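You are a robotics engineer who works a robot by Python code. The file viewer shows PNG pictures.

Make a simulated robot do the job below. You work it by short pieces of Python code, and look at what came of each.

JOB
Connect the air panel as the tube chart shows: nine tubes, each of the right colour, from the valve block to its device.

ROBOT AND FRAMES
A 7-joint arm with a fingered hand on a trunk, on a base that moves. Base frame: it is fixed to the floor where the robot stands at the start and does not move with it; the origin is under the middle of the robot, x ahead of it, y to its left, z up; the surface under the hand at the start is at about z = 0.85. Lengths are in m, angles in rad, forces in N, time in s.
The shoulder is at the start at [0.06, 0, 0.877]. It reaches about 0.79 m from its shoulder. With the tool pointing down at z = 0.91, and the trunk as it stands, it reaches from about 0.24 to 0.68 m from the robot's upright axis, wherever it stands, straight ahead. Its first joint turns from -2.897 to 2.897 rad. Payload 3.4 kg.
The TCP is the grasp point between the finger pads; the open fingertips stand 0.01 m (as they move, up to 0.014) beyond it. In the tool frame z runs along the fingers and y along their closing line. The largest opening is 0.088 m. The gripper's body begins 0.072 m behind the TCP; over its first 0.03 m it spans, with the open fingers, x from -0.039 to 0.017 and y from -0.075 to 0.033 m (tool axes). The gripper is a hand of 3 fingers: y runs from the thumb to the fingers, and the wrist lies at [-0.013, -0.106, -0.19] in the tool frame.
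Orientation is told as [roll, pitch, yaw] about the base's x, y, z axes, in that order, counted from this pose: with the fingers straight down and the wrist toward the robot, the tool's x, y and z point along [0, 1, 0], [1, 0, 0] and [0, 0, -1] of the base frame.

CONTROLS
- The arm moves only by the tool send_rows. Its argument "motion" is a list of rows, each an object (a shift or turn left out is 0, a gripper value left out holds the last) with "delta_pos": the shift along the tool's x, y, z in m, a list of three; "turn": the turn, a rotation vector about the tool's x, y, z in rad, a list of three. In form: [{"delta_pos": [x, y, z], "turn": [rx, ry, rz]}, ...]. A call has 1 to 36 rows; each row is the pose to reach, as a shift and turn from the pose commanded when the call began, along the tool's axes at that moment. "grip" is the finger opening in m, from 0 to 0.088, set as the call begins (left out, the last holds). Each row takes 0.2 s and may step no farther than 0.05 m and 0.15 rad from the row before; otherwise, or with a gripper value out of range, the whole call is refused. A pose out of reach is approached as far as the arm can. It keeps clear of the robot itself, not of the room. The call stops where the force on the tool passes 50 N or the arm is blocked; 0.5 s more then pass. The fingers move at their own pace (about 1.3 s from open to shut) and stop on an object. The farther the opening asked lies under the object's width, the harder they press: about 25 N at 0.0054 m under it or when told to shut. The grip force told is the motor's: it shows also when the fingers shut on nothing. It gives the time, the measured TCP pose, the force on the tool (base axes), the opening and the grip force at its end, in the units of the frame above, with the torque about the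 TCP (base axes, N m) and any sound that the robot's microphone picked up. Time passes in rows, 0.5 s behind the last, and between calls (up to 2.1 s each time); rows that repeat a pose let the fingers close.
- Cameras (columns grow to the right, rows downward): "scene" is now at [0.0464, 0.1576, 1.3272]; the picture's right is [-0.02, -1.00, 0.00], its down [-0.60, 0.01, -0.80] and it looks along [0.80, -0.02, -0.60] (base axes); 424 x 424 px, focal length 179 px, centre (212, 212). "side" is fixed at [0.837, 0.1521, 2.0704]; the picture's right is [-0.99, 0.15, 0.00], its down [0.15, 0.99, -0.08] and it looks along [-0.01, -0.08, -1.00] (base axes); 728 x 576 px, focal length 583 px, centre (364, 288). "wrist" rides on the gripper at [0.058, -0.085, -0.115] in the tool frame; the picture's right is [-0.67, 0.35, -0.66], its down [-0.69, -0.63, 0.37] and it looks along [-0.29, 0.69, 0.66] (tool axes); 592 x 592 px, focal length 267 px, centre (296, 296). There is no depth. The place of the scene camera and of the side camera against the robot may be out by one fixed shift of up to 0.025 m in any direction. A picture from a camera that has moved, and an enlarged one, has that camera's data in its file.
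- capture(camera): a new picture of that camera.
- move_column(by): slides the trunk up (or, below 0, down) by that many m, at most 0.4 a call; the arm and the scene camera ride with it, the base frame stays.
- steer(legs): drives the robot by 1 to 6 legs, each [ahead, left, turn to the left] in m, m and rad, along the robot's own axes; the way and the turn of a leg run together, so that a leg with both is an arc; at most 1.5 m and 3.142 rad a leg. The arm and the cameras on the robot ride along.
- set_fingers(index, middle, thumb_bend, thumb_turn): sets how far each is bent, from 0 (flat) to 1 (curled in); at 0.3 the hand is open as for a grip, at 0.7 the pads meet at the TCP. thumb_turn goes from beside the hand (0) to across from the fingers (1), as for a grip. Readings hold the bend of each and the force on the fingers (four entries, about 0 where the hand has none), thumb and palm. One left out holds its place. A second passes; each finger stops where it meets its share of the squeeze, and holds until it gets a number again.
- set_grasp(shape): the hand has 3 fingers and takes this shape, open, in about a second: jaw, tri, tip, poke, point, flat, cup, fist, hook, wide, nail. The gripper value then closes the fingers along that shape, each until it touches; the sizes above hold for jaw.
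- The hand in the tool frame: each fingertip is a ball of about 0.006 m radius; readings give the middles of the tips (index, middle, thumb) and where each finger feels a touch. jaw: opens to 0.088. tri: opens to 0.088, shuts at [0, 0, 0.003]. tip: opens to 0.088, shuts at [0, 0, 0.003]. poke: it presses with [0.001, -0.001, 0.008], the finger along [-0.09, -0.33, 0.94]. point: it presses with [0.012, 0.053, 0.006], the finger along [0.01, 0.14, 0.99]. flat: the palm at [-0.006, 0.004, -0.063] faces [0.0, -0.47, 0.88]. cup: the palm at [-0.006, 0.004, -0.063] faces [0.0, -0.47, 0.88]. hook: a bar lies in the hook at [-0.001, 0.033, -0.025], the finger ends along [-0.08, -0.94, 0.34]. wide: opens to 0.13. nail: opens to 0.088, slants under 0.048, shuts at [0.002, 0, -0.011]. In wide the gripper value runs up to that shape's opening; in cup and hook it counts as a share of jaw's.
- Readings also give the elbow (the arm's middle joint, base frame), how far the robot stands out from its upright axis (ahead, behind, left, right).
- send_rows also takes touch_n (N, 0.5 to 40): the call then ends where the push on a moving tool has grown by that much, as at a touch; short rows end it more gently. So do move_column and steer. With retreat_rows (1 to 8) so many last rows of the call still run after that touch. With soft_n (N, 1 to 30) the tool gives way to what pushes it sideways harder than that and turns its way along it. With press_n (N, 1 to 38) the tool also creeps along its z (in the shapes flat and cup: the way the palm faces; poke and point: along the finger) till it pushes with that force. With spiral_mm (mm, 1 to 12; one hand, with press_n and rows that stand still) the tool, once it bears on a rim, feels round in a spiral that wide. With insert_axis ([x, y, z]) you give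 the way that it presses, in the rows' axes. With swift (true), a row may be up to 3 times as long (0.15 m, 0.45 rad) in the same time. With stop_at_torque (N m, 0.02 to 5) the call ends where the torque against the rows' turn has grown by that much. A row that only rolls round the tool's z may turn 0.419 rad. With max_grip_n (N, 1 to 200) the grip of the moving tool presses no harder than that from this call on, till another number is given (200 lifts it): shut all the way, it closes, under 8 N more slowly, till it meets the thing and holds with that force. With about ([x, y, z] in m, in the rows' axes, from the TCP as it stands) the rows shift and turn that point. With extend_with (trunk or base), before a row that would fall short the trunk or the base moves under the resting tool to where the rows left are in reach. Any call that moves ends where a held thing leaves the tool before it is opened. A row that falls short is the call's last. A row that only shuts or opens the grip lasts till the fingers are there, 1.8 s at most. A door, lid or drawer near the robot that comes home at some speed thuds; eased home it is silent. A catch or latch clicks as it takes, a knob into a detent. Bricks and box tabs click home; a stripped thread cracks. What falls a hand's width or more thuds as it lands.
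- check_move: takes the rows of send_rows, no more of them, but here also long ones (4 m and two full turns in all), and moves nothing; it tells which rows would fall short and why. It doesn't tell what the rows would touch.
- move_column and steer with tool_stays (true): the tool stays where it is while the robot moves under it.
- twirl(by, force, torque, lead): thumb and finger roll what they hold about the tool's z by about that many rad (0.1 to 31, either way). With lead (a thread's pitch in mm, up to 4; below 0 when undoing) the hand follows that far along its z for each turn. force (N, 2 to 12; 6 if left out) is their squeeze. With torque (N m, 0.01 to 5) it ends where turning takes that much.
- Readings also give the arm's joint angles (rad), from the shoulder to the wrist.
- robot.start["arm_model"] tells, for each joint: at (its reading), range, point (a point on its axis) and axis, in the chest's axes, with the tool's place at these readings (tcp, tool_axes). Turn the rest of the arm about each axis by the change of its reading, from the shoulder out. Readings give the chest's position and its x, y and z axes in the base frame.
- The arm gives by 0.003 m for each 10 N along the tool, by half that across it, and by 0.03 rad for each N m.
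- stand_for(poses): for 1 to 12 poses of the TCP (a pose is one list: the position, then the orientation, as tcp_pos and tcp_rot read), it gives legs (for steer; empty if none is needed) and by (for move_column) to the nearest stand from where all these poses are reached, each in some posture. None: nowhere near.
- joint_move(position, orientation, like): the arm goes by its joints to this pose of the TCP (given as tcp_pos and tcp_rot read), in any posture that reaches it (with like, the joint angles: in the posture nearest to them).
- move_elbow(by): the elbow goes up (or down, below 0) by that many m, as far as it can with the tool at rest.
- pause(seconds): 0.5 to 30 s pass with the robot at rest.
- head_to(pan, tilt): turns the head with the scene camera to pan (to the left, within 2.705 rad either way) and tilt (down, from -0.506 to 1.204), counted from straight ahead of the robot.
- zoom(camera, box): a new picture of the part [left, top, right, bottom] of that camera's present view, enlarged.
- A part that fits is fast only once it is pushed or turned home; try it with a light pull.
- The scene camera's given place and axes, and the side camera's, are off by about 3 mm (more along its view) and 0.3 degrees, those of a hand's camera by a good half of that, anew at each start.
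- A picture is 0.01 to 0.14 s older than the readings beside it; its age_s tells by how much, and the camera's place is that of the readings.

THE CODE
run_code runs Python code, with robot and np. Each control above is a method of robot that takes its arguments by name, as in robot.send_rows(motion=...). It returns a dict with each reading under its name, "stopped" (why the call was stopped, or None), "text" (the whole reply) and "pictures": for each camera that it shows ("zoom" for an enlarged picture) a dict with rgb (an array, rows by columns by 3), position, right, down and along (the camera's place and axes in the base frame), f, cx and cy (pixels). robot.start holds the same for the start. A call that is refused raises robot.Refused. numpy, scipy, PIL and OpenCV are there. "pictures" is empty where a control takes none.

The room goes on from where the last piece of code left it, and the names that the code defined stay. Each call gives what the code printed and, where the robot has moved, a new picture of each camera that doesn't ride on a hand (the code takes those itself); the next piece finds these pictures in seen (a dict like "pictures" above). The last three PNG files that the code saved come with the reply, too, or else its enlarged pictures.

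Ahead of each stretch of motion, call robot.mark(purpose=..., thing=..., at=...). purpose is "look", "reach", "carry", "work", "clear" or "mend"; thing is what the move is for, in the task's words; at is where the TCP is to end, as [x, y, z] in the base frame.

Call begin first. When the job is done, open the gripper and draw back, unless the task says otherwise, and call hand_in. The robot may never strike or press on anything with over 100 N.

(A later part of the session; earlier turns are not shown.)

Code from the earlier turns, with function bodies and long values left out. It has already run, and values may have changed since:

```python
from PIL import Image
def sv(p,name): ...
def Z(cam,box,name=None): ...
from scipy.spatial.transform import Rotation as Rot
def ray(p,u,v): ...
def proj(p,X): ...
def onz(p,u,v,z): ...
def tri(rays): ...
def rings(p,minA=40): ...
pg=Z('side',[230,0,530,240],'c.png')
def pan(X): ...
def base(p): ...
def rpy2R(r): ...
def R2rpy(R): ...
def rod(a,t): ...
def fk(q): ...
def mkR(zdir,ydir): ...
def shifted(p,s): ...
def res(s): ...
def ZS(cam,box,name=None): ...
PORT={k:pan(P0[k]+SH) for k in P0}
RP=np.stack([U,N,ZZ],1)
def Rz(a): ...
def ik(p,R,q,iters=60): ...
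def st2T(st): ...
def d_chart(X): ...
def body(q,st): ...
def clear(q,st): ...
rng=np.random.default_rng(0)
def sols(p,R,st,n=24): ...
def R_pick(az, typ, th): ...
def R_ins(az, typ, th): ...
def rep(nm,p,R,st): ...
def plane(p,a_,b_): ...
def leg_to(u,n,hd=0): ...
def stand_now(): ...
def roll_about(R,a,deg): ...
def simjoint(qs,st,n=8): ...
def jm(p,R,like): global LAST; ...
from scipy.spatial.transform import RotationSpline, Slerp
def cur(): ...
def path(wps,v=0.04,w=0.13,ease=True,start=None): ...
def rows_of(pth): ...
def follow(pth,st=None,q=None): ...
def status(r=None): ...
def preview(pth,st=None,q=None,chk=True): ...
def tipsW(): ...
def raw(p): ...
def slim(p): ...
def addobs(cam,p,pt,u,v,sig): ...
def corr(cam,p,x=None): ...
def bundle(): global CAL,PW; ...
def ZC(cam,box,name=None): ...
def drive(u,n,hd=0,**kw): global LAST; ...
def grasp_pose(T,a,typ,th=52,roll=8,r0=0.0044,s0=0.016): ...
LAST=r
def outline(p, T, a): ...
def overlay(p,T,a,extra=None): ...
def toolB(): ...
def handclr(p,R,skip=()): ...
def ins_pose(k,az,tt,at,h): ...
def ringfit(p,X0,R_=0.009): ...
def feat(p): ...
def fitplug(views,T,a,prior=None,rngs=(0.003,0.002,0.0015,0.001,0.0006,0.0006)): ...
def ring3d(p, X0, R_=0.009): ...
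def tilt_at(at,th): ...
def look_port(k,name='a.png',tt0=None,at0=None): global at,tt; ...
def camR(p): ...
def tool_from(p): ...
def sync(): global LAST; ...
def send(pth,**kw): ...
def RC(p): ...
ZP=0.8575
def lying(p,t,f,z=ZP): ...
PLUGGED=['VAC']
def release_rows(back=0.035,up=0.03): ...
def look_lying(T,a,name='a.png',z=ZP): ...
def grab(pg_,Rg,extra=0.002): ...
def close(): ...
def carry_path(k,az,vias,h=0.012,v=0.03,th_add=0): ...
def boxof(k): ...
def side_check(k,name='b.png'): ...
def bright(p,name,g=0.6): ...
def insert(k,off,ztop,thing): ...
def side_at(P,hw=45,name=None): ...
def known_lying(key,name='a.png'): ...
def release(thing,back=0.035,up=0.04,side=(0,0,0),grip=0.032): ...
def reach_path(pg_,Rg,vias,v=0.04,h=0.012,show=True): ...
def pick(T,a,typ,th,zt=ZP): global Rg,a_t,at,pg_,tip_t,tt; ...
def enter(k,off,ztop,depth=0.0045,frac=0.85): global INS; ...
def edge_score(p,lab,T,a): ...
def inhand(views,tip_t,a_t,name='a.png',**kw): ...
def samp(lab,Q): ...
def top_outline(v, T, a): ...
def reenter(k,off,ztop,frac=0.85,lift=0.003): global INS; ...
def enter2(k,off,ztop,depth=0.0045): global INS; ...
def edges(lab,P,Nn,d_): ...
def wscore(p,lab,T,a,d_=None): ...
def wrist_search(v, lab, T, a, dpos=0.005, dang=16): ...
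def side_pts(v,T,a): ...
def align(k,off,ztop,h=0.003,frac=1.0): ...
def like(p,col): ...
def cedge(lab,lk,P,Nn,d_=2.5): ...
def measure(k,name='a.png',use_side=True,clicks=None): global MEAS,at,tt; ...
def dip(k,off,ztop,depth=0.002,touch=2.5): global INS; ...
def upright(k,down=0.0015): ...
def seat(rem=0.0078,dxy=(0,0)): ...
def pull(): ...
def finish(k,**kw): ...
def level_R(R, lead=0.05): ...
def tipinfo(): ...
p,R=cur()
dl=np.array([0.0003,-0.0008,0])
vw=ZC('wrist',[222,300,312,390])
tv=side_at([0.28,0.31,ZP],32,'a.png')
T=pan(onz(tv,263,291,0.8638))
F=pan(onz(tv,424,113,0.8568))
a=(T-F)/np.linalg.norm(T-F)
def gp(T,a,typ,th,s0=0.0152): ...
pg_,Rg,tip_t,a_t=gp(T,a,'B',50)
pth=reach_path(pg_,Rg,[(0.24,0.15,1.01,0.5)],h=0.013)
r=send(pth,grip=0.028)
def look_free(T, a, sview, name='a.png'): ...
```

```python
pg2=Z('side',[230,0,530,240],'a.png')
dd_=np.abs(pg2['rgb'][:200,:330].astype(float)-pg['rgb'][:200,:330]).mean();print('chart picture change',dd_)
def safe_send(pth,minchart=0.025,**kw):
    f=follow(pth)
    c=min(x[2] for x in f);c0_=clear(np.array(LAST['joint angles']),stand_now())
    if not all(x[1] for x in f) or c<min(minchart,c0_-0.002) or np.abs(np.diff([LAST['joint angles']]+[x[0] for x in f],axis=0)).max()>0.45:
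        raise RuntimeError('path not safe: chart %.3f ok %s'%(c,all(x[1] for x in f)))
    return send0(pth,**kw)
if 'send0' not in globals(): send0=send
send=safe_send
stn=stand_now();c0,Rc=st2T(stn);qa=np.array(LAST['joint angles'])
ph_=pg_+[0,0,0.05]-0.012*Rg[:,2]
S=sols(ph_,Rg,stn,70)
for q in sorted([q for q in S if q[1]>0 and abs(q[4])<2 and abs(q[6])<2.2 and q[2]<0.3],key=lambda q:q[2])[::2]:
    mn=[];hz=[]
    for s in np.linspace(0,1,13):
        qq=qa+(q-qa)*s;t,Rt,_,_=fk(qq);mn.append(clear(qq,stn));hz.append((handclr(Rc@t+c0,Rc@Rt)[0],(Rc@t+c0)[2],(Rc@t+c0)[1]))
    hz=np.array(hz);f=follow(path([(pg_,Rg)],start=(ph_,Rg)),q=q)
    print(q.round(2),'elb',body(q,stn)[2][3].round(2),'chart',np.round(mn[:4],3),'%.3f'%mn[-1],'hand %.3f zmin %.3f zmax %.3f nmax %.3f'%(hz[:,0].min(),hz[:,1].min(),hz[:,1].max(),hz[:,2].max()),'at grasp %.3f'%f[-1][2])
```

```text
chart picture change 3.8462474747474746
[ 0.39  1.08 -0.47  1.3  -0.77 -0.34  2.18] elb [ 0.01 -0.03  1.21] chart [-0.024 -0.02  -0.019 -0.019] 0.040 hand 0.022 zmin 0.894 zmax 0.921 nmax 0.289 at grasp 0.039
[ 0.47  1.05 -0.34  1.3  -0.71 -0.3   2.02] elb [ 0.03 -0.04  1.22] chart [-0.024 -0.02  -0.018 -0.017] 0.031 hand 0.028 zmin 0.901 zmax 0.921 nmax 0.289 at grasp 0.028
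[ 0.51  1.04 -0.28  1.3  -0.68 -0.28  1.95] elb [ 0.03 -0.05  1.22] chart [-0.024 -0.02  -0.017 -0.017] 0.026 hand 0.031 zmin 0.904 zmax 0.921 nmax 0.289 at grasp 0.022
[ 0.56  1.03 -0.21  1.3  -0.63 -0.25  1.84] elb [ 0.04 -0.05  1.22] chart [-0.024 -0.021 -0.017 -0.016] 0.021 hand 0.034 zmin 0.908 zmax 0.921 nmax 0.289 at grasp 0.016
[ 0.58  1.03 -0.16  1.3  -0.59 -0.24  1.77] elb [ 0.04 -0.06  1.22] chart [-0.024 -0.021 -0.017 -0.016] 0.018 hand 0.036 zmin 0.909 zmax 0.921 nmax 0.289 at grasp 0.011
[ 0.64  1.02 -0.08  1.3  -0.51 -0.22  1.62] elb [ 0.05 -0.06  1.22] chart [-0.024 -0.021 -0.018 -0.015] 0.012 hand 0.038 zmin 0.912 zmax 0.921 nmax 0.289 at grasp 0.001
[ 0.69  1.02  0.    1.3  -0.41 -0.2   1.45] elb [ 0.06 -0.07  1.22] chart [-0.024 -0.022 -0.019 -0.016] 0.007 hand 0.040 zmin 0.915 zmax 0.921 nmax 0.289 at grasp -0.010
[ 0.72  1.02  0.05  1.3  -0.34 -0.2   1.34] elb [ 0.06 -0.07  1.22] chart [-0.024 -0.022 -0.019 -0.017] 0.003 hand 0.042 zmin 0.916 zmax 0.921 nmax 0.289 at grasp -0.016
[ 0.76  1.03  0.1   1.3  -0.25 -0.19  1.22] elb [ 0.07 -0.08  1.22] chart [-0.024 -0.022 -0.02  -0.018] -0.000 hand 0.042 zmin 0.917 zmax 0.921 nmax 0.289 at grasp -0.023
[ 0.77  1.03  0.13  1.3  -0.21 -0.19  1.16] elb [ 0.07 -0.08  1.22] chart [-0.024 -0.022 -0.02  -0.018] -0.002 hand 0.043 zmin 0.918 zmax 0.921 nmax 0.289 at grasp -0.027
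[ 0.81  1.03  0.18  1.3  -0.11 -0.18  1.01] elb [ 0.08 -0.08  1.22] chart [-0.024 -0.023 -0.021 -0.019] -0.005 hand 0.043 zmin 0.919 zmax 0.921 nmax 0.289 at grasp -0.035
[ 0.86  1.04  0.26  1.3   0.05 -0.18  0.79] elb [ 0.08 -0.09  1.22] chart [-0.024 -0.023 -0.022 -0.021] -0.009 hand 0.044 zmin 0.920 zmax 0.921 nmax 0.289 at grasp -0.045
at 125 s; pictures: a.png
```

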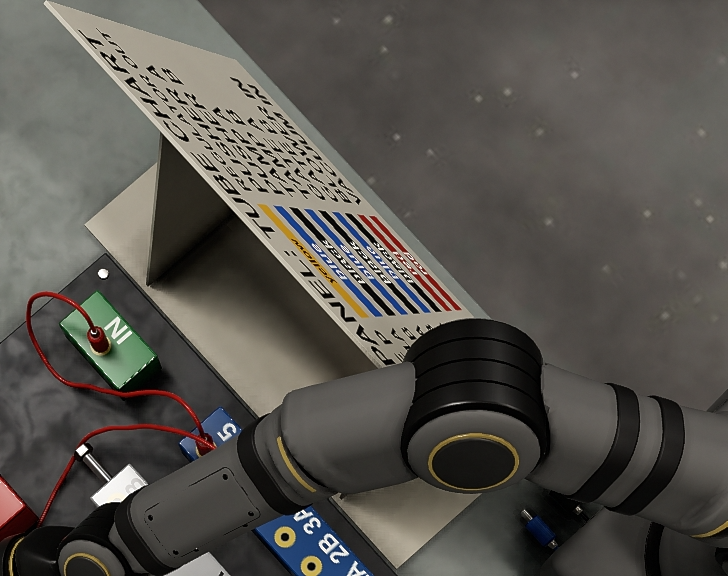

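```python
p,R=cur();pl=p+[-0.02,-0.02,0.07];pth=path([(pl,R)],v=0.025);f=follow(pth);print([round(x[2],3) for x in f],f[-1][0].round(2))
def jsim(qa,qb,stn=None,n=13):
    stn=stn or stand_now();c0,Rc=st2T(stn);mn=[];hz=[]
    for s in np.linspace(0,1,n):
        qq=qa+(qb-qa)*s;t,Rt,_,_=fk(qq);mn.append(clear(qq,stn));hz.append((handclr(Rc@t+c0,Rc@Rt)[0],*(Rc@t+c0)))
    hz=np.array(hz);print('  chart',np.round(mn[::2],3),'hand %.3f'%hz[:,0].min(),'tcp box',hz[:,1:].min(0).round(3),hz[:,1:].max(0).round(3));return min(mn),hz[:,0].min()
ph_=pg_+[0,0,0.09]-0.02*Rg[:,2];ql=f[-1][0]
for j3 in (-0.6,-0.8,-1.0,-1.2):
    best=None
    for tr in range(30):
        q,ok=ik(Rc.T@(ph_-c0),Rc.T@Rg,np.array([0.2,1.1,j3,1.3,2.2,0.4,-0.9])+rng.normal(0,0.15,7))
        if ok and q[5]>0 and (best is None or abs(q[2]-j3)<abs(best[2]-j3)): best=q
    print(best.round(2));jsim(ql,best)
    f2=follow(path([(pg_+[0,0,0.04]-0.012*Rg[:,2],Rg),(pg_,Rg)],start=(ph_,Rg)),q=best);print('   grasp',f2[-1][0].round(2),'%.3f'%f2[-1][2])
    p2,R2=ins_pose('BL',-45,tip_t,a_t,0.012);sl=Slerp([0,1],Rot.from_matrix([Rg,R2]))
    f3=follow(path([(pg_+[0,-0.005,0.04],Rg),([0.36,0.24,1.02],sl(0.5).as_matrix()),(p2+[0,0,0.03],R2),(p2,R2)],start=(pg_,Rg)),q=f2[-1][0]);print('   BL',f3[-1][0].round(2),all(x[1] for x in f3),'%.3f'%min(x[2] for x in f3))
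    globals()['qopt%d'%int(-j3*10)]=best
```

```text
[np.float64(-0.019), np.float64(-0.005), np.float64(0.006), np.float64(0.012), np.float64(0.015)] [ 1.    0.8   0.43  1.52  0.65 -0.16  0.13]
[ 0.31  1.   -0.6   1.36  2.17  0.37 -0.7 ]
  chart [0.015 0.014 0.017 0.02  0.028 0.041 0.056] hand 0.020 tcp box [0.279 0.242 0.91 ] [0.299 0.283 0.992]
   grasp [ 0.3   1.33 -0.64  1.16  2.52  0.4  -0.87] 0.052
   BL [ 0.07  1.5  -1.32  0.93  0.49  0.67 -0.01] True 0.047
[ 0.19  1.08 -0.8   1.36  2.18  0.47 -0.54]
  chart [0.015 0.013 0.014 0.019 0.032 0.05  0.07 ] hand 0.005 tcp box [0.278 0.229 0.887] [0.3   0.283 0.992]
   grasp [ 0.23  1.39 -0.79  1.16  2.52  0.45 -0.71] 0.067
   BL [ 0.05  1.56 -1.44  0.93  0.66  0.7  -0.08] True 0.050
[ 0.11  1.17 -0.96  1.36  2.22  0.55 -0.42]
  chart [0.015 0.011 0.01  0.018 0.035 0.057 0.08 ] hand -0.008 tcp box [0.278 0.214 0.865] [0.305 0.283 0.992]
   grasp [ 0.17  1.46 -0.91  1.16  2.53  0.49 -0.57] 0.080
   BL [ 0.05  1.62 -1.55  0.93  0.82  0.73 -0.14] True 0.053
[ 0.1   1.19 -0.99  1.36  2.23  0.56 -0.4 ]
  chart [0.015 0.011 0.009 0.018 0.036 0.059 0.082] hand -0.009 tcp box [0.278 0.211 0.861] [0.307 0.283 0.992]
   grasp [ 0.16  1.47 -0.94  1.16  2.53  0.5  -0.55] 0.081
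   BL [ 0.05  1.63 -1.57  0.93  0.85  0.74 -0.15] True 0.053
at 125 s; pictures: none, as the robot has not moved
```

```python
p,R=cur();pl=p+[-0.03,-0.03,0.14];pth=path([(pl,R)],v=0.03);f=follow(pth);ql=f[-1][0]
ph_=pg_+[0,-0.01,0.16]-0.02*Rg[:,2]
qh=follow(path([(ph_,Rg)],start=(pg_+[0,0,0.09]-0.02*Rg[:,2],Rg)),q=qopt8)[-1][0];print(ql.round(2),qh.round(2))
c1,h1=jsim(ql,qh)
if c1>0.015 and h1>0.04:
    robot.mark(purpose='mend',thing='arm clear of the chart',at=list(base(ph_)))
    send(pth)
    c1,h1=jsim(np.array(LAST['joint angles']),qh)
    if c1>0.015 and h1>0.04:
        r=jm(ph_,Rg,qh);status(r);sync()
        pth=reach_path(pg_,Rg,[],h=0.016)
```

```text
[0.79 0.57 0.14 1.57 0.82 0.02 0.15] [ 0.17  0.9  -0.83  1.41  1.88  0.46 -0.33]
  chart [0.058 0.051 0.047 0.047 0.05  0.058 0.069] hand 0.089 tcp box [0.269 0.241 0.997] [0.3   0.273 1.062]
t 127.2 stop None | tcp [0.2672 0.2553 1.0592] F [ 0.1 -0.7 -1.1] T [-0.05 -0.05  0.02] w 0.0297 gf 0.1 ff [0.0, 0.0, 0.0, 0.1, 0.0, 0.0]
   q [0.78, 0.572, 0.131, 1.567, 0.791, 0.023, 0.182] elb [ 0.019 -0.13   1.318] trunk [-0.591, -0.001] chest z 1.1166 clr 0.058
   > joints allow a turn about the tool's z of: [0.0, 0.0]
   > the forearm leant on something, up to 14 N
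   > stops so far: 1
  chart [0.058 0.052 0.047 0.047 0.051 0.058 0.069] hand 0.089 tcp box [0.267 0.242 0.996] [0.299 0.272 1.06 ]
t 129.8 stop None | tcp [0.2991 0.2721 1.0356] F [ 0.2 -0.1 -0.9] T [-0.01  0.03  0.03] w 0.0297 gf 0.1 ff [0.0, 0.0, 0.0, 0.1, 0.1, 0.0]
   q [0.199, 0.888, -0.785, 1.4, 1.847, 0.438, -0.323] elb [-0.029 -0.043  1.261] trunk [-0.591, -0.001] chest z 1.1166 clr 0.068
   > stops so far: 1
6 rows ok True chart 0.062 hand (0.0277, 'blower', 9) at grasp (0.0152, 'rodP', 11) q [ 0.25  1.37 -0.74  1.16  2.51  0.44 -0.75] maxdq 0.17 elbow [-0.01 -0.01  1.14]
at 130 s; pictures: scene, side
```

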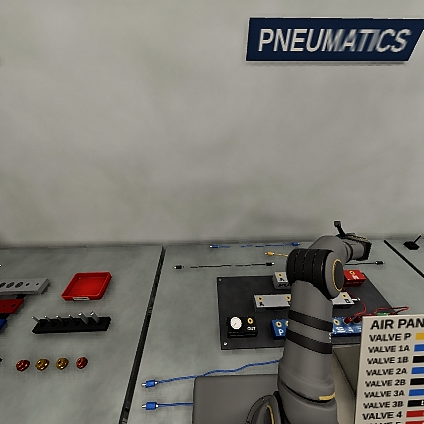

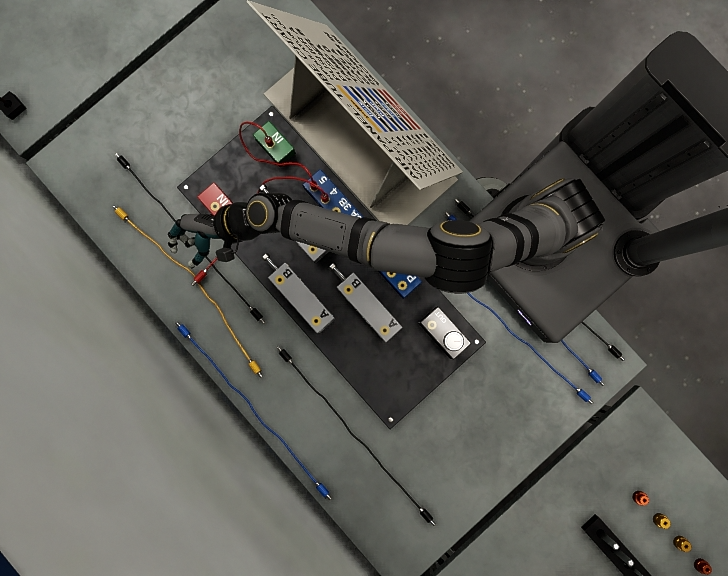

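```python
robot.mark(purpose='reach',thing='red tube, free end',at=list(base(pg_)))
pth=reach_path(pg_,Rg,[],h=0.014,v=0.03)
r=send(pth)
T2,a2=look_free(T,a,tv)
```

```text
7 rows ok True chart 0.062 hand (0.0269, 'rodP', 11) at grasp (0.0152, 'rodP', 11) q [ 0.25  1.37 -0.74  1.16  2.51  0.44 -0.75] maxdq 0.14 elbow [-0.01 -0.01  1.14]
t 131.6 stop None | tcp [0.2951 0.2967 0.8777] F [ 0.  -0.4  0.9] T [ 0.   -0.01 -0.01] w 0.0297 gf 0.1 ff [0.0, 0.0, 0.0, 0.1, 0.0, 0.0]
   q [0.246, 1.323, -0.737, 1.194, 2.473, 0.44, -0.745] elb [-0.01  -0.009  1.158] trunk [-0.591, -0.001] chest z 1.1166 clr 0.062
   > joints allow a turn about the tool's z of: [0.175, -1.222]
   > stops so far: 1
score 9.7 tip [0.2911 0.3235 0.8663] axis [-0.1354  0.9897  0.0464] sleeve mid z 0.8651 miss [0.0001 0.0004]
at 132 s; pictures: scene, side, a.png
```

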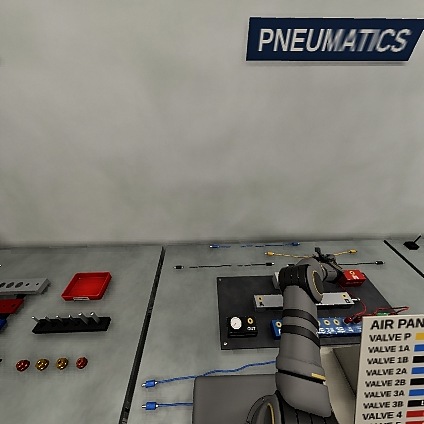

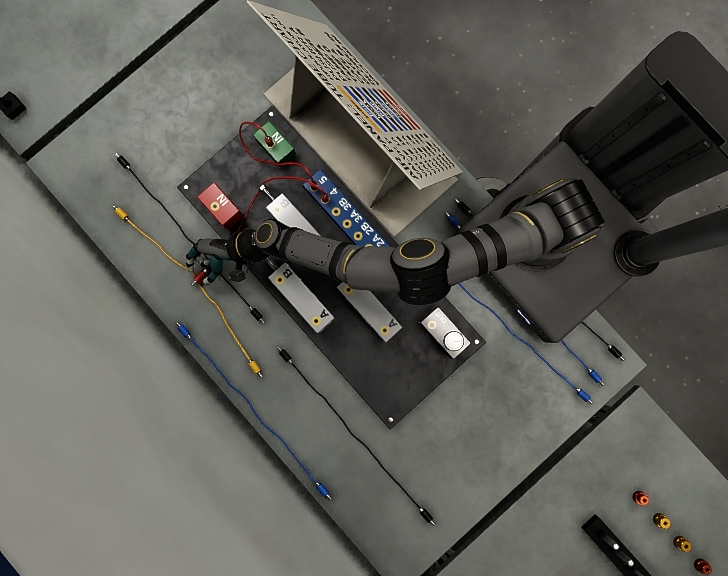

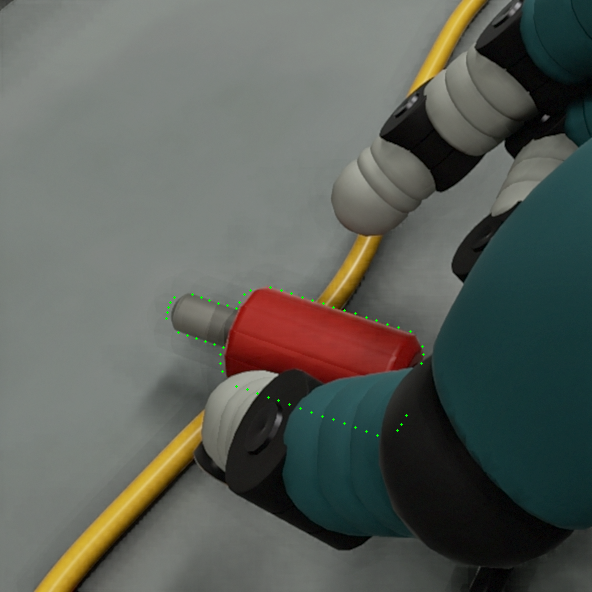

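```python
def close(F=8):
    p,R=cur();r=send([(p,R)]*5,grip=0.0,max_grip_n=F)
    if r['grasp_force']<0.7*F: r=send([(p,R)]*2)
    print(r['fingertips']);return r
Tg=np.array([0.2918,0.3238,0.8642]);ag=np.array([-0.15,0.986,0.07])
pg_,Rg,tip_t,a_t=gp(Tg,ag,'B',46);print(pg_,handclr(pg_,Rg))
r=send([(pg_+[0,0,h],Rg) for h in (0.008,0.004,0.001,0)],touch_n=2)
close()
v=ZC('wrist',[225,305,325,405]);tt,at=inhand([v],tip_t,a_t)
```

```text
[0.2959 0.2973 0.865 ] (0.0185, 'rodP', 11)
t 132.9 stop None | tcp [0.2973 0.2984 0.8644] F [0.1 0.  0.2] T [-0.02 -0.01 -0.01] w 0.0297 gf 0.0 ff [0.0, 0.0, 0.0, 0.1, 0.1, 0.0]
   q [0.253, 1.354, -0.723, 1.148, 2.459, 0.384, -0.723] elb [-0.006 -0.01   1.148] trunk [-0.591, -0.001] chest z 1.1166 clr 0.062
   > joints allow a turn about the tool's z of: [0.0, -1.222]
   > stops so far: 1
t 135.1 stop None | tcp [0.2973 0.2984 0.8641] F [-0.1 -0.4 -0.6] T [ 0.03 -0.02 -0.02] w 0.0135 gf 8.2 ff [6.7, 0.0, 0.0, 0.0, 6.4, 0.0]
   q [0.253, 1.356, -0.723, 1.148, 2.461, 0.384, -0.723] elb [-0.006 -0.01   1.148] trunk [-0.591, -0.001] chest z 1.1166 clr 0.062
   > mean force: [0.09, 0.25, 0.11]
   > touch: [[0.0001, 0.0073, 0.0023], -, [-0.0003, -0.0079, 0.0026]]
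   > joints allow a turn about the tool's z of: [0.0, -1.222]
   > stops so far: 1
[[0.0009, 0.0095, 0.0027], [-0.007, -0.003, -0.047], [-0.0006, -0.0122, 0.0025]]
score 11.9 tip_t [ 0.0177 -0.0013  0.0181] a_t [ 0.7131 -0.0307  0.7004] theta 45.5 tip(panel) [0.291  0.3227 0.8632] axis [-0.1783  0.9822  0.0597]
at 135 s; pictures: scene, side, a.png
```

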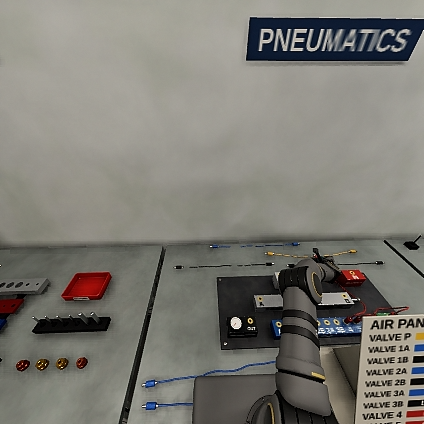

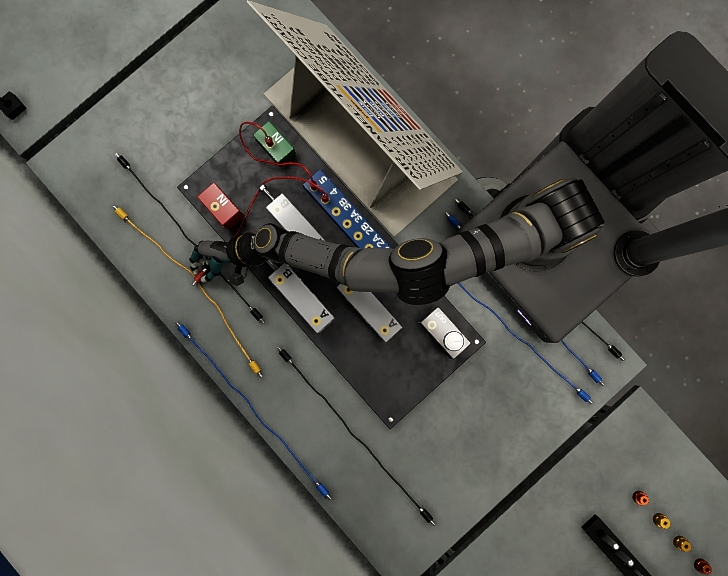

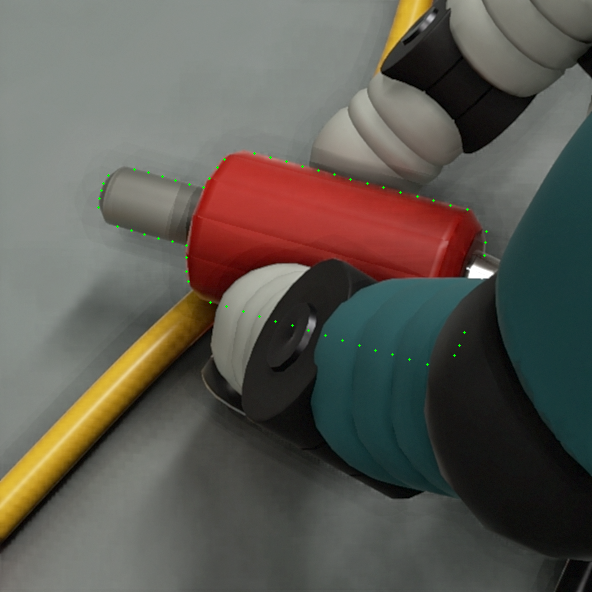

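```python
p,R=cur()
for az in (-20,-30,-40):
    pth=carry_path('BL',az,[(*(p+[0.002,-0.008,0.04]),0.03),(0.35,0.235,0.99,0.45),(0.385,0.175,1.01,0.92)],th_add=3)
```

```text
BL -20 19 rows ok True chart 0.063 hand (0.037, 'blower', 0) seat (0.0312, 'pusher', 14) q [ 0.25  1.05 -0.62  1.38  1.11 -0.12 -1.45] maxdq 0.20
BL -30 18 rows ok True chart 0.062 hand (0.037, 'blower', 0) seat (0.0276, 'pusher', 14) q [-0.01  1.42 -1.18  1.26  0.88  0.24 -0.6 ] maxdq 0.29
BL -40 18 rows ok True chart 0.060 hand (0.037, 'blower', 0) seat (0.0276, 'pusher', 14) q [ 0.01  1.56 -1.34  1.07  0.69  0.49 -0.16] maxdq 0.35
at 135 s; pictures: none, as the robot has not moved
```

```python
pth=carry_path('BL',-40,[(*(p+[0.002,-0.008,0.04]),0.03),(0.335,0.235,1.0,0.45),(0.375,0.175,1.01,0.92)],th_add=3)
print(np.array([np.r_[x[0],x[2]] for x in follow(pth)]).round(2))
```

```text
BL -40 18 rows ok True chart 0.061 hand (0.037, 'blower', 0) seat (0.0276, 'pusher', 14) q [ 0.01  1.55 -1.33  1.07  0.67  0.49 -0.15] maxdq 0.36
[[ 0.24  1.31 -0.72  1.19  2.41  0.39 -0.71  0.06]
 [ 0.24  1.21 -0.71  1.25  2.25  0.36 -0.66  0.06]
 [ 0.26  1.11 -0.67  1.26  1.93  0.3  -0.53  0.06]
 [ 0.25  1.07 -0.71  1.25  1.57  0.3  -0.29  0.07]
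 [ 0.19  1.07 -0.83  1.23  1.35  0.37 -0.12  0.07]
 [ 0.16  1.09 -0.94  1.2   1.22  0.45 -0.04  0.08]
 [ 0.14  1.1  -1.02  1.16  1.13  0.51 -0.02  0.08]
 [ 0.13  1.13 -1.08  1.13  1.05  0.55 -0.03  0.08]
 [ 0.12  1.15 -1.12  1.11  0.99  0.58 -0.05  0.08]
 [ 0.11  1.17 -1.16  1.1   0.94  0.59 -0.09  0.08]
 [ 0.1   1.19 -1.19  1.1   0.89  0.59 -0.13  0.08]
 [ 0.09  1.21 -1.22  1.1   0.84  0.59 -0.18  0.09]
 [ 0.08  1.24 -1.25  1.11  0.79  0.58 -0.22  0.09]
 [ 0.06  1.28 -1.28  1.11  0.74  0.57 -0.25  0.09]
 [ 0.04  1.32 -1.32  1.1   0.69  0.57 -0.27  0.1 ]
 [-0.    1.41 -1.34  1.1   0.66  0.54 -0.24  0.1 ]
 [ 0.    1.46 -1.34  1.1   0.66  0.52 -0.21  0.1 ]
 [ 0.    1.49 -1.33  1.09  0.66  0.51 -0.2   0.1 ]]
at 135 s; pictures: none, as the robot has not moved
```

```python
robot.mark(purpose='carry',thing='red tube to BLOWER IN',at=list(base(pth[-1][0])))
r=send(pth)
off,zt=measure('BL')
ZC('side',[170,110,400,294],'b.png');
```

```text
t 139.2 stop None | tcp [0.3704 0.1801 0.9551] F [ 0.  -0.1 -0.5] T [ 0.    0.02 -0.02] w 0.0135 gf 7.2 ff [6.2, 0.0, 0.0, 0.1, 6.1, 0.0]
   q [0.014, 1.496, -1.34, 1.07, 0.661, 0.52, -0.187] elb [-0.059  0.005  1.132] trunk [-0.591, -0.001] chest z 1.1185 clr 0.102
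   > touch: [[0.0005, 0.0067, 0.0023], -, [-0.0001, -0.0075, 0.0029]]
   > joints allow a turn about the tool's z of: [0.873, -0.873]
   > stops so far: 1
wrist only: score 12.8 ring-tip [-0.0024 -0.0015 -0.0147] axis [ 0.025   0.0601 -0.9979]
side: top score 1.03 depth 0.0008 lateral 0.0001; bottom score 0.61 dd -0.0010
joint: ring-tip [-0.0017 -0.0016 -0.0147] axis [-0.0128  0.0647 -0.9978] theta 51.4 ring [0.3702 0.1774 0.9135] ft [[-0.0007, 0.0103, 0.0031], [0.0013, -0.0122, 0.0018]]
at 139 s; pictures: scene, side, a.png, b.png
```

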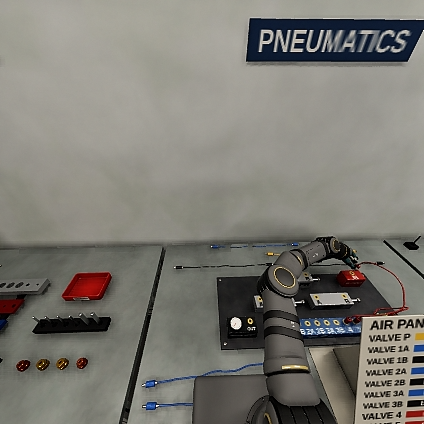

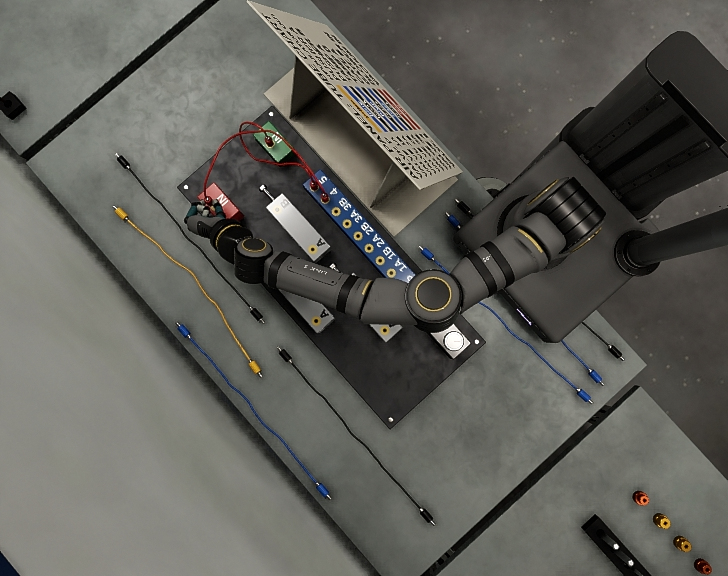

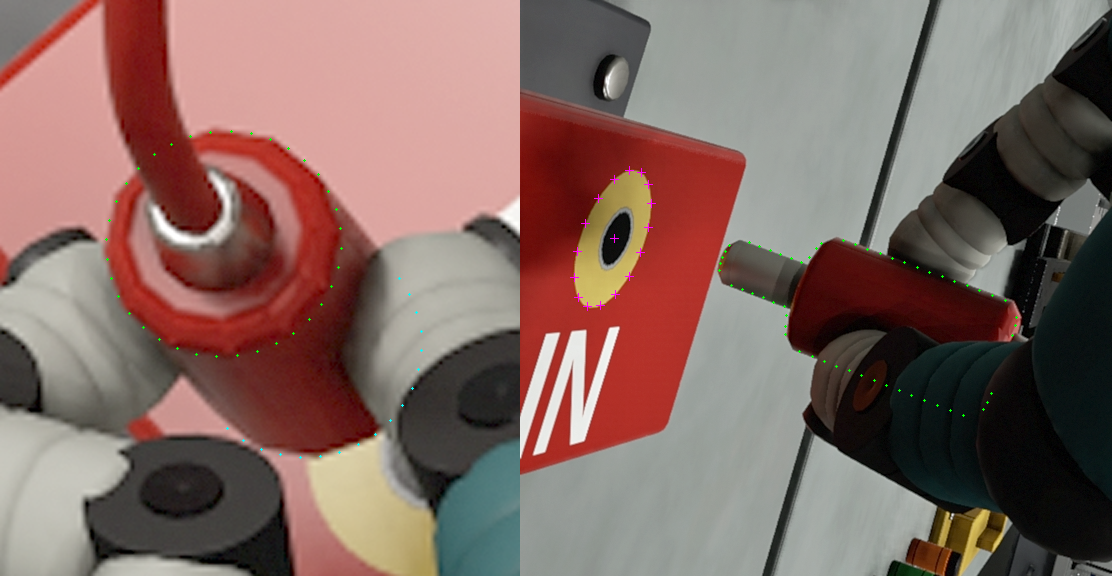

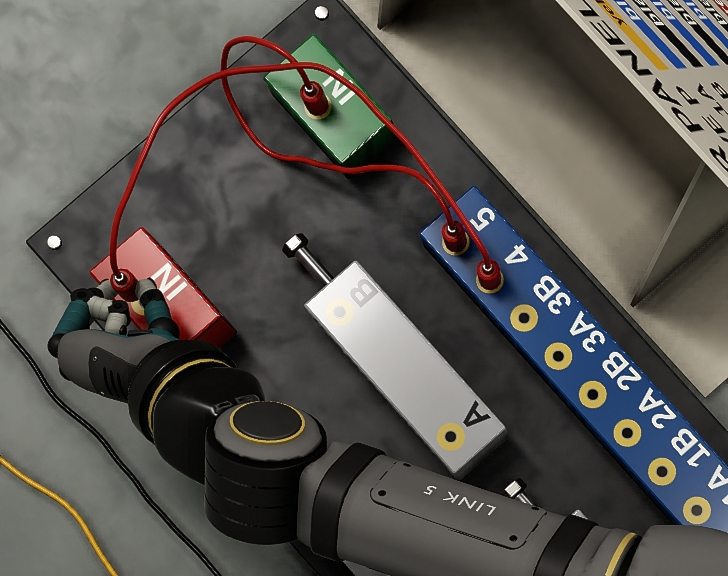

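```python
def status(r=None):
    r=r or LAST;p,R=cur()
    print('t',r['time'],'| tcp',p.round(4),'F',(RP.T@np.array(r['contact_force'])).round(1),'w',r['gripper_width'],'gf',r['grasp_force'],'q',np.round(r['joint angles'],2),'chest %.3f'%r['chest position'][2],'clr %.3f'%clear(np.array(r['joint angles']),stand_now()))
    known=('time','tcp_','contact_force','wrist_torque','gripper_width','grasp_force','shape','bend','finger forces','fingertips','joint angles','elbow','trunk travel','robot x','stands out','chest ','head pan','joints allow','stops so far','touch')
    for l in r['text'].split('\n'):
        if not l.startswith(known): print('   >',l[:110])
def agree(): return np.linalg.norm((MEAS['off']-MEAS['off0'])[:2])
def approach(k,off,zt,thing,frac=0.7):
    robot.mark(purpose='work',thing=thing,at=list(base(PORT[k]+[0,0,0.0135])))
    align(k,off,zt,0.004,frac)
    off,zt=measure(k,'b.png')
    if agree()>0.0025 or np.linalg.norm(off[:2])>0.003: print('CHECK');return False
    dip(k,off,zt,0.004,3.5);tipinfo()
    off,zt=measure(k,'a.png');return off[2]>0.0018 and np.linalg.norm(off[:2])<0.0016
ok=approach('BL',off,zt,'red tube into BLOWER IN');print(ok)
```

```text
seat clearance (0.0261, 'pusher', 14)
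t 140.3 | tcp [0.3677 0.1795 0.9429] F [-0.1  0.1 -0.2] w 0.0135 gf 7.8 q [ 0.01  1.53 -1.35  1.05  0.64  0.55 -0.17] chest 1.119 clr 0.104
wrist only: score 13.0 ring-tip [ 0.0005  0.0007 -0.0043] axis [ 0.0342  0.0127 -0.9993]
side: top score 1.04 depth 0.0005 lateral 0.0002; bottom score 0.55 dd -0.0012
joint: ring-tip [ 0.0016  0.0006 -0.0043] axis [-0.0108  0.0183 -0.9998] theta 51.8 ring [0.3711 0.1783 0.9132] ft [[-0.0007, 0.0103, 0.0031], [0.0013, -0.0122, 0.0018]]
t 142.6 | tcp [0.3688 0.18   0.935 ] F [0.8 0.2 2.8] w 0.0135 gf 7.8 q [ 0.02  1.55 -1.35  1.03  0.64  0.54 -0.15] chest 1.119 clr 0.102
depth 0.0028 [[-0.0007, 0.0103, 0.0031], [-0.0074, -0.0022, -0.0495], [0.0002, -0.0124, 0.002]]
   thumb-index dz -0.0000 mid y -0.0010 mid [0.3707 0.1776 0.935 ]
wrist only: score 12.3 ring-tip [ 0.0008 -0.0002  0.0016] axis [-0.029   0.0292 -0.9992]
side: top score 1.02 depth 0.0003 lateral 0.0002; bottom score 0.53 dd 0.0002
joint: ring-tip [ 0.0002 -0.0001  0.0017] axis [-0.0219  0.0283 -0.9994] theta 52.6 ring [0.3716 0.1788 0.9125] ft [[-0.0007, 0.0103, 0.0031], [0.0002, -0.0124, 0.002]]
False
at 143 s; pictures: scene, side, b.png, a.png
```

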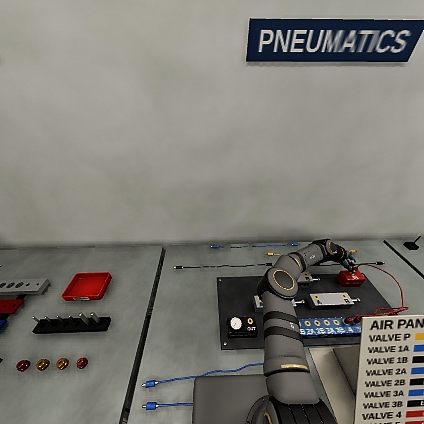

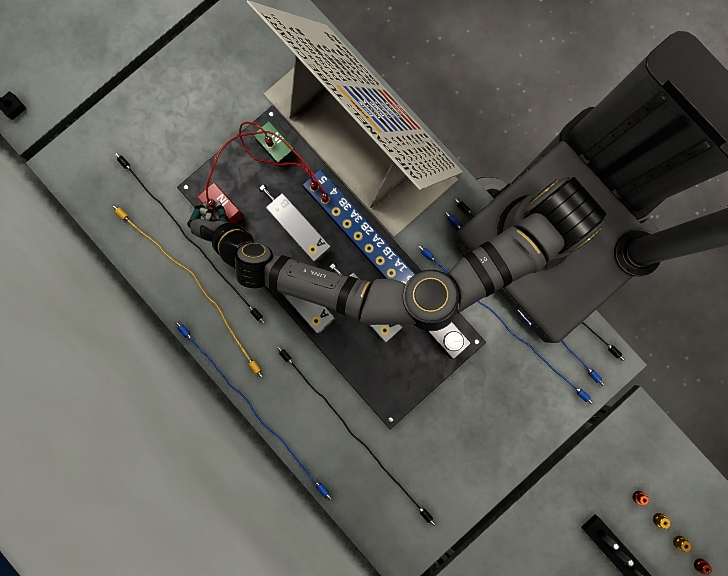

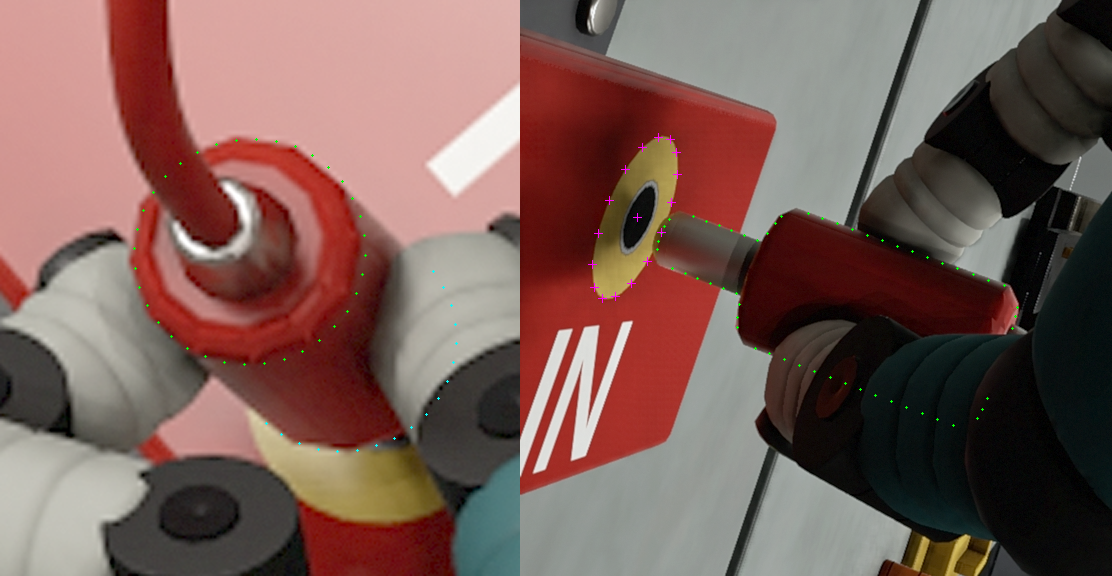

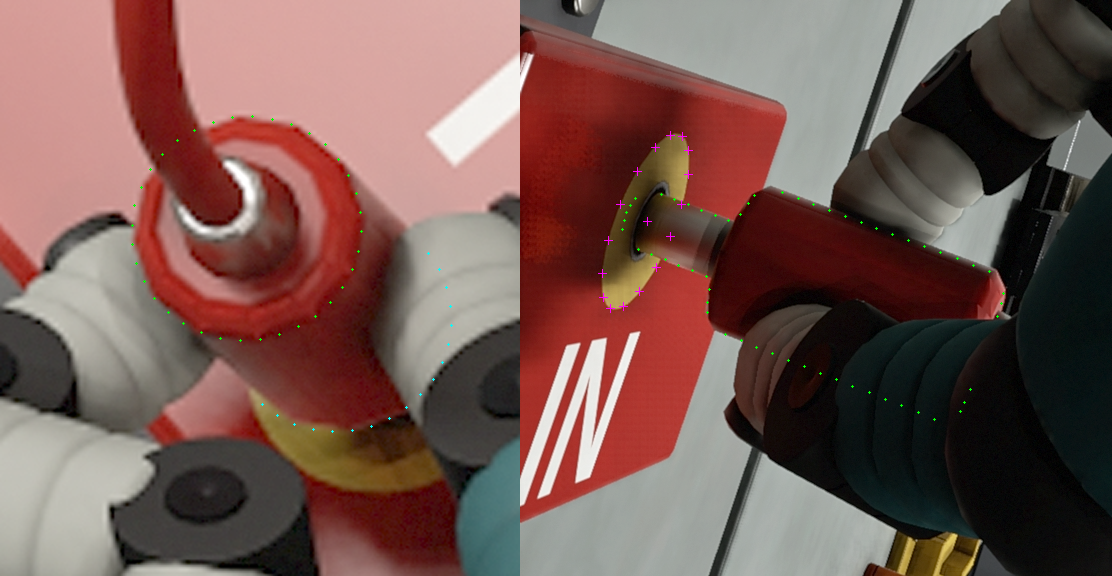

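```python
def seat(rem=0.009,dxy=(0,0),F=19):
    p,R=cur();D=rem+0.0078;dl=np.array([*dxy,0])-0.0005*R[:,1]*[1,1,0]
    r=send([(p+dl+[0,0,-h],R) for h in list(np.linspace(0,D,11)[1:])+[D]],touch_n=19,grip=0.0,max_grip_n=F);tipinfo()
    print('sank %.4f'%(p[2]-cur()[0][2]));return 'snap' in r['text'] or 'click' in r['text']
def pull():
    p,R=cur();F=(RP.T@np.array(LAST['contact_force']))[2];D=max(0.004,0.00052*(F+6))
    r=send([(p+[0,0,h*D],R) for h in (0.35,0.7,1,1,1)])
    return (RP.T@np.array(r['contact_force']))[2]
def finish(k,**kw):
    s=seat(**kw)
    if s:
        F=pull();PLUGGED.append(k);print('SEATED',k,'pull %.1f'%F)
    bright(ZC('wrist',[215,295,315,395]),'a.png',0.5);return s
finish('BL')
```

```text
t 145.0 | tcp [0.3659 0.1792 0.9251] F [ 0.3  2.9 13.2] w 0.0107 gf 19.1 q [ 0.02  1.58 -1.35  1.02  0.64  0.53 -0.12] chest 1.119 clr 0.103
   > heard: snap
   thumb-index dz 0.0014 mid y 0.0000 mid [0.3703 0.1791 0.9252]
sank 0.0105
t 146.1 | tcp [0.3678 0.1807 0.9266] F [-0.7  0.1 -0.5] w 0.0107 gf 19.0 q [ 0.02  1.57 -1.34  1.03  0.63  0.53 -0.13] chest 1.119 clr 0.101
   > mean force: [-0.08, 0.61, -0.1]
SEATED BL pull -0.5
at 146 s; pictures: scene, side, a.png
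```

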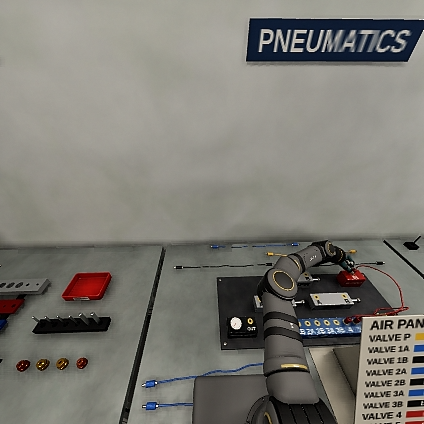

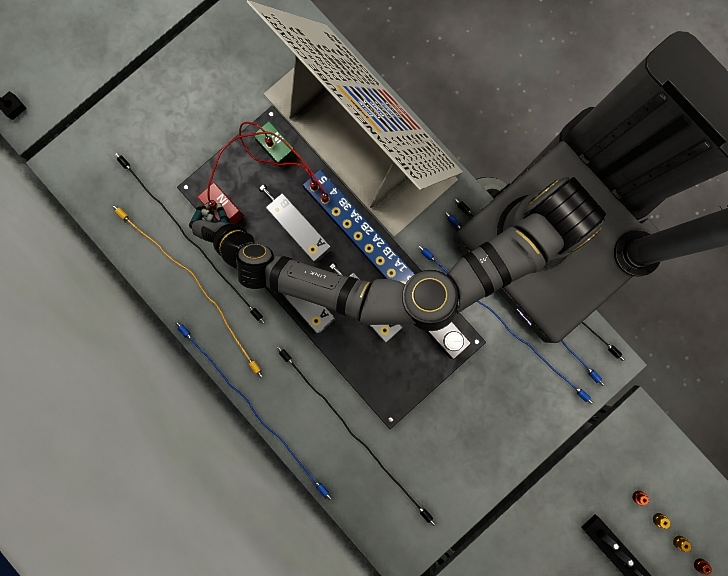

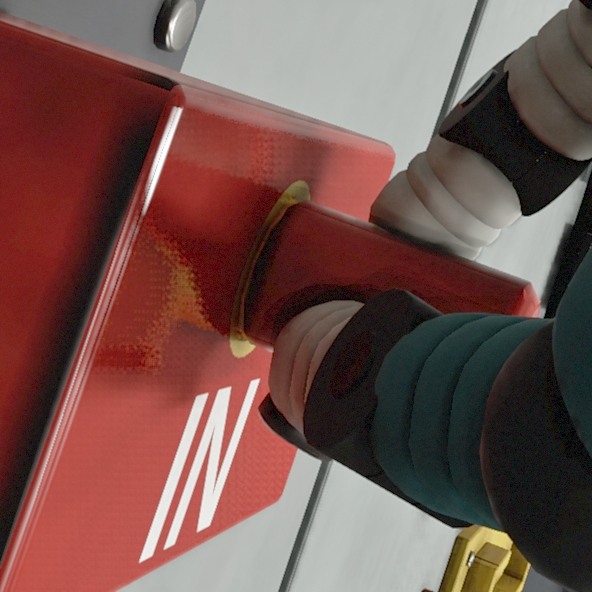

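```python
p,R=cur();r=send([(p+[0,0,h],R) for h in (0.002,0.004,0.004,0.004)]);bright(ZC('wrist',[215,295,315,395]),'b.png',0.5)
def pull():
    p,R=cur();F=(RP.T@np.array(LAST['contact_force']))[2];D=max(0.005,0.00062*(F+6.5))
    r=send([(p+[0,0,h*D],R) for h in (0.35,0.7,1,1,1)])
    return (RP.T@np.array(r['contact_force']))[2]
r=release('red tube at BLOWER IN',grip=0.028)
COL='black'
T,a=known_lying('kB_L')
pg_,Rg,tip_t,a_t=gp(T,a,'B',47);print(handclr(pg_,Rg))
def trial(stn,legs,q):
    out=[]
    for pth in legs:
        f=follow(pth,stn,q);q=f[-1][0];out.append('ok %s chart %.3f q %s'%(all(x[1] for x in f),min(x[2] for x in f),q.round(2)))
    print(np.round(stn,2),*out,sep='\n    ');return q
p,R=cur()
for du,dn in ((0,0.05),(0.02,0.05),(0.02,0.07)):
    s0_=stand_now();stn=(s0_[0]+du,s0_[1]+dn,s0_[2],s0_[3]);st_=(p+[du,dn,0],R)
    sl=Slerp([0,1],Rot.from_matrix([R,Rg]))
    l1=path([(np.array([0.24,0.26,1.0]),sl(0.6).as_matrix()),(pg_+[0,0,0.045],Rg),(pg_,Rg)],start=st_)
    p2,R2=ins_pose('3B',-50,tip_t,a_t,0.0);sl=Slerp([0,1],Rot.from_matrix([Rg,R2]))
    l2=path([(pg_+[0,0,0.04],Rg),([-0.08,0.27,0.99],sl(0.2).as_matrix()),([0.1,0.12,1.05],sl(0.7).as_matrix()),(p2+[0,0,0.04],R2),(p2,R2)],start=(pg_,Rg))
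    trial(stn,[l1,l2],LAST['joint angles'])
```

```text
t 147.1 | tcp [0.3684 0.1797 0.9302] F [-2.2 -1.  -7.6] w 0.0105 gf 18.8 q [ 0.02  1.56 -1.34  1.03  0.63  0.53 -0.14] chest 1.120 clr 0.101
   > mean force: [-0.76, 0.85, -7.64]
t 149.2 | tcp [0.3476 0.1967 0.9941] F [ 1.6 -0.2  0.1] w 0.0287 gf 0.0 q [-0.03  1.44 -1.39  1.03  0.61  0.65 -0.19] chest 1.116 clr 0.108
clicks [0.1335 0.2645 0.8575] len 0.0438 az 179.4 | fit [0.133  0.2647 0.8575] az 179.2
(0.0203, 'plate', 1)
[-0.1  -0.26 -0.01  0.24]
    ok True chart 0.013 q [ 0.66  1.36 -0.35  0.85  1.37  1.33 -1.12]
    ok True chart 0.013 q [-0.57  0.83 -1.07  2.39 -1.4   0.27  1.71]
[-0.08 -0.26 -0.01  0.24]
    ok True chart 0.008 q [ 0.6   1.29 -0.35  1.    1.4   1.3  -1.18]
    ok True chart 0.008 q [-0.6   0.75 -1.02  2.42 -1.38  0.37  1.69]
[-0.08 -0.24 -0.01  0.24]
    ok True chart 0.015 q [ 0.61  1.24 -0.35  1.12  1.4   1.3  -1.25]
    ok True chart 0.015 q [-0.39  0.54 -0.83  2.49 -1.64  0.56  1.83]
at 149 s; pictures: scene, side, b.png, a.png
```

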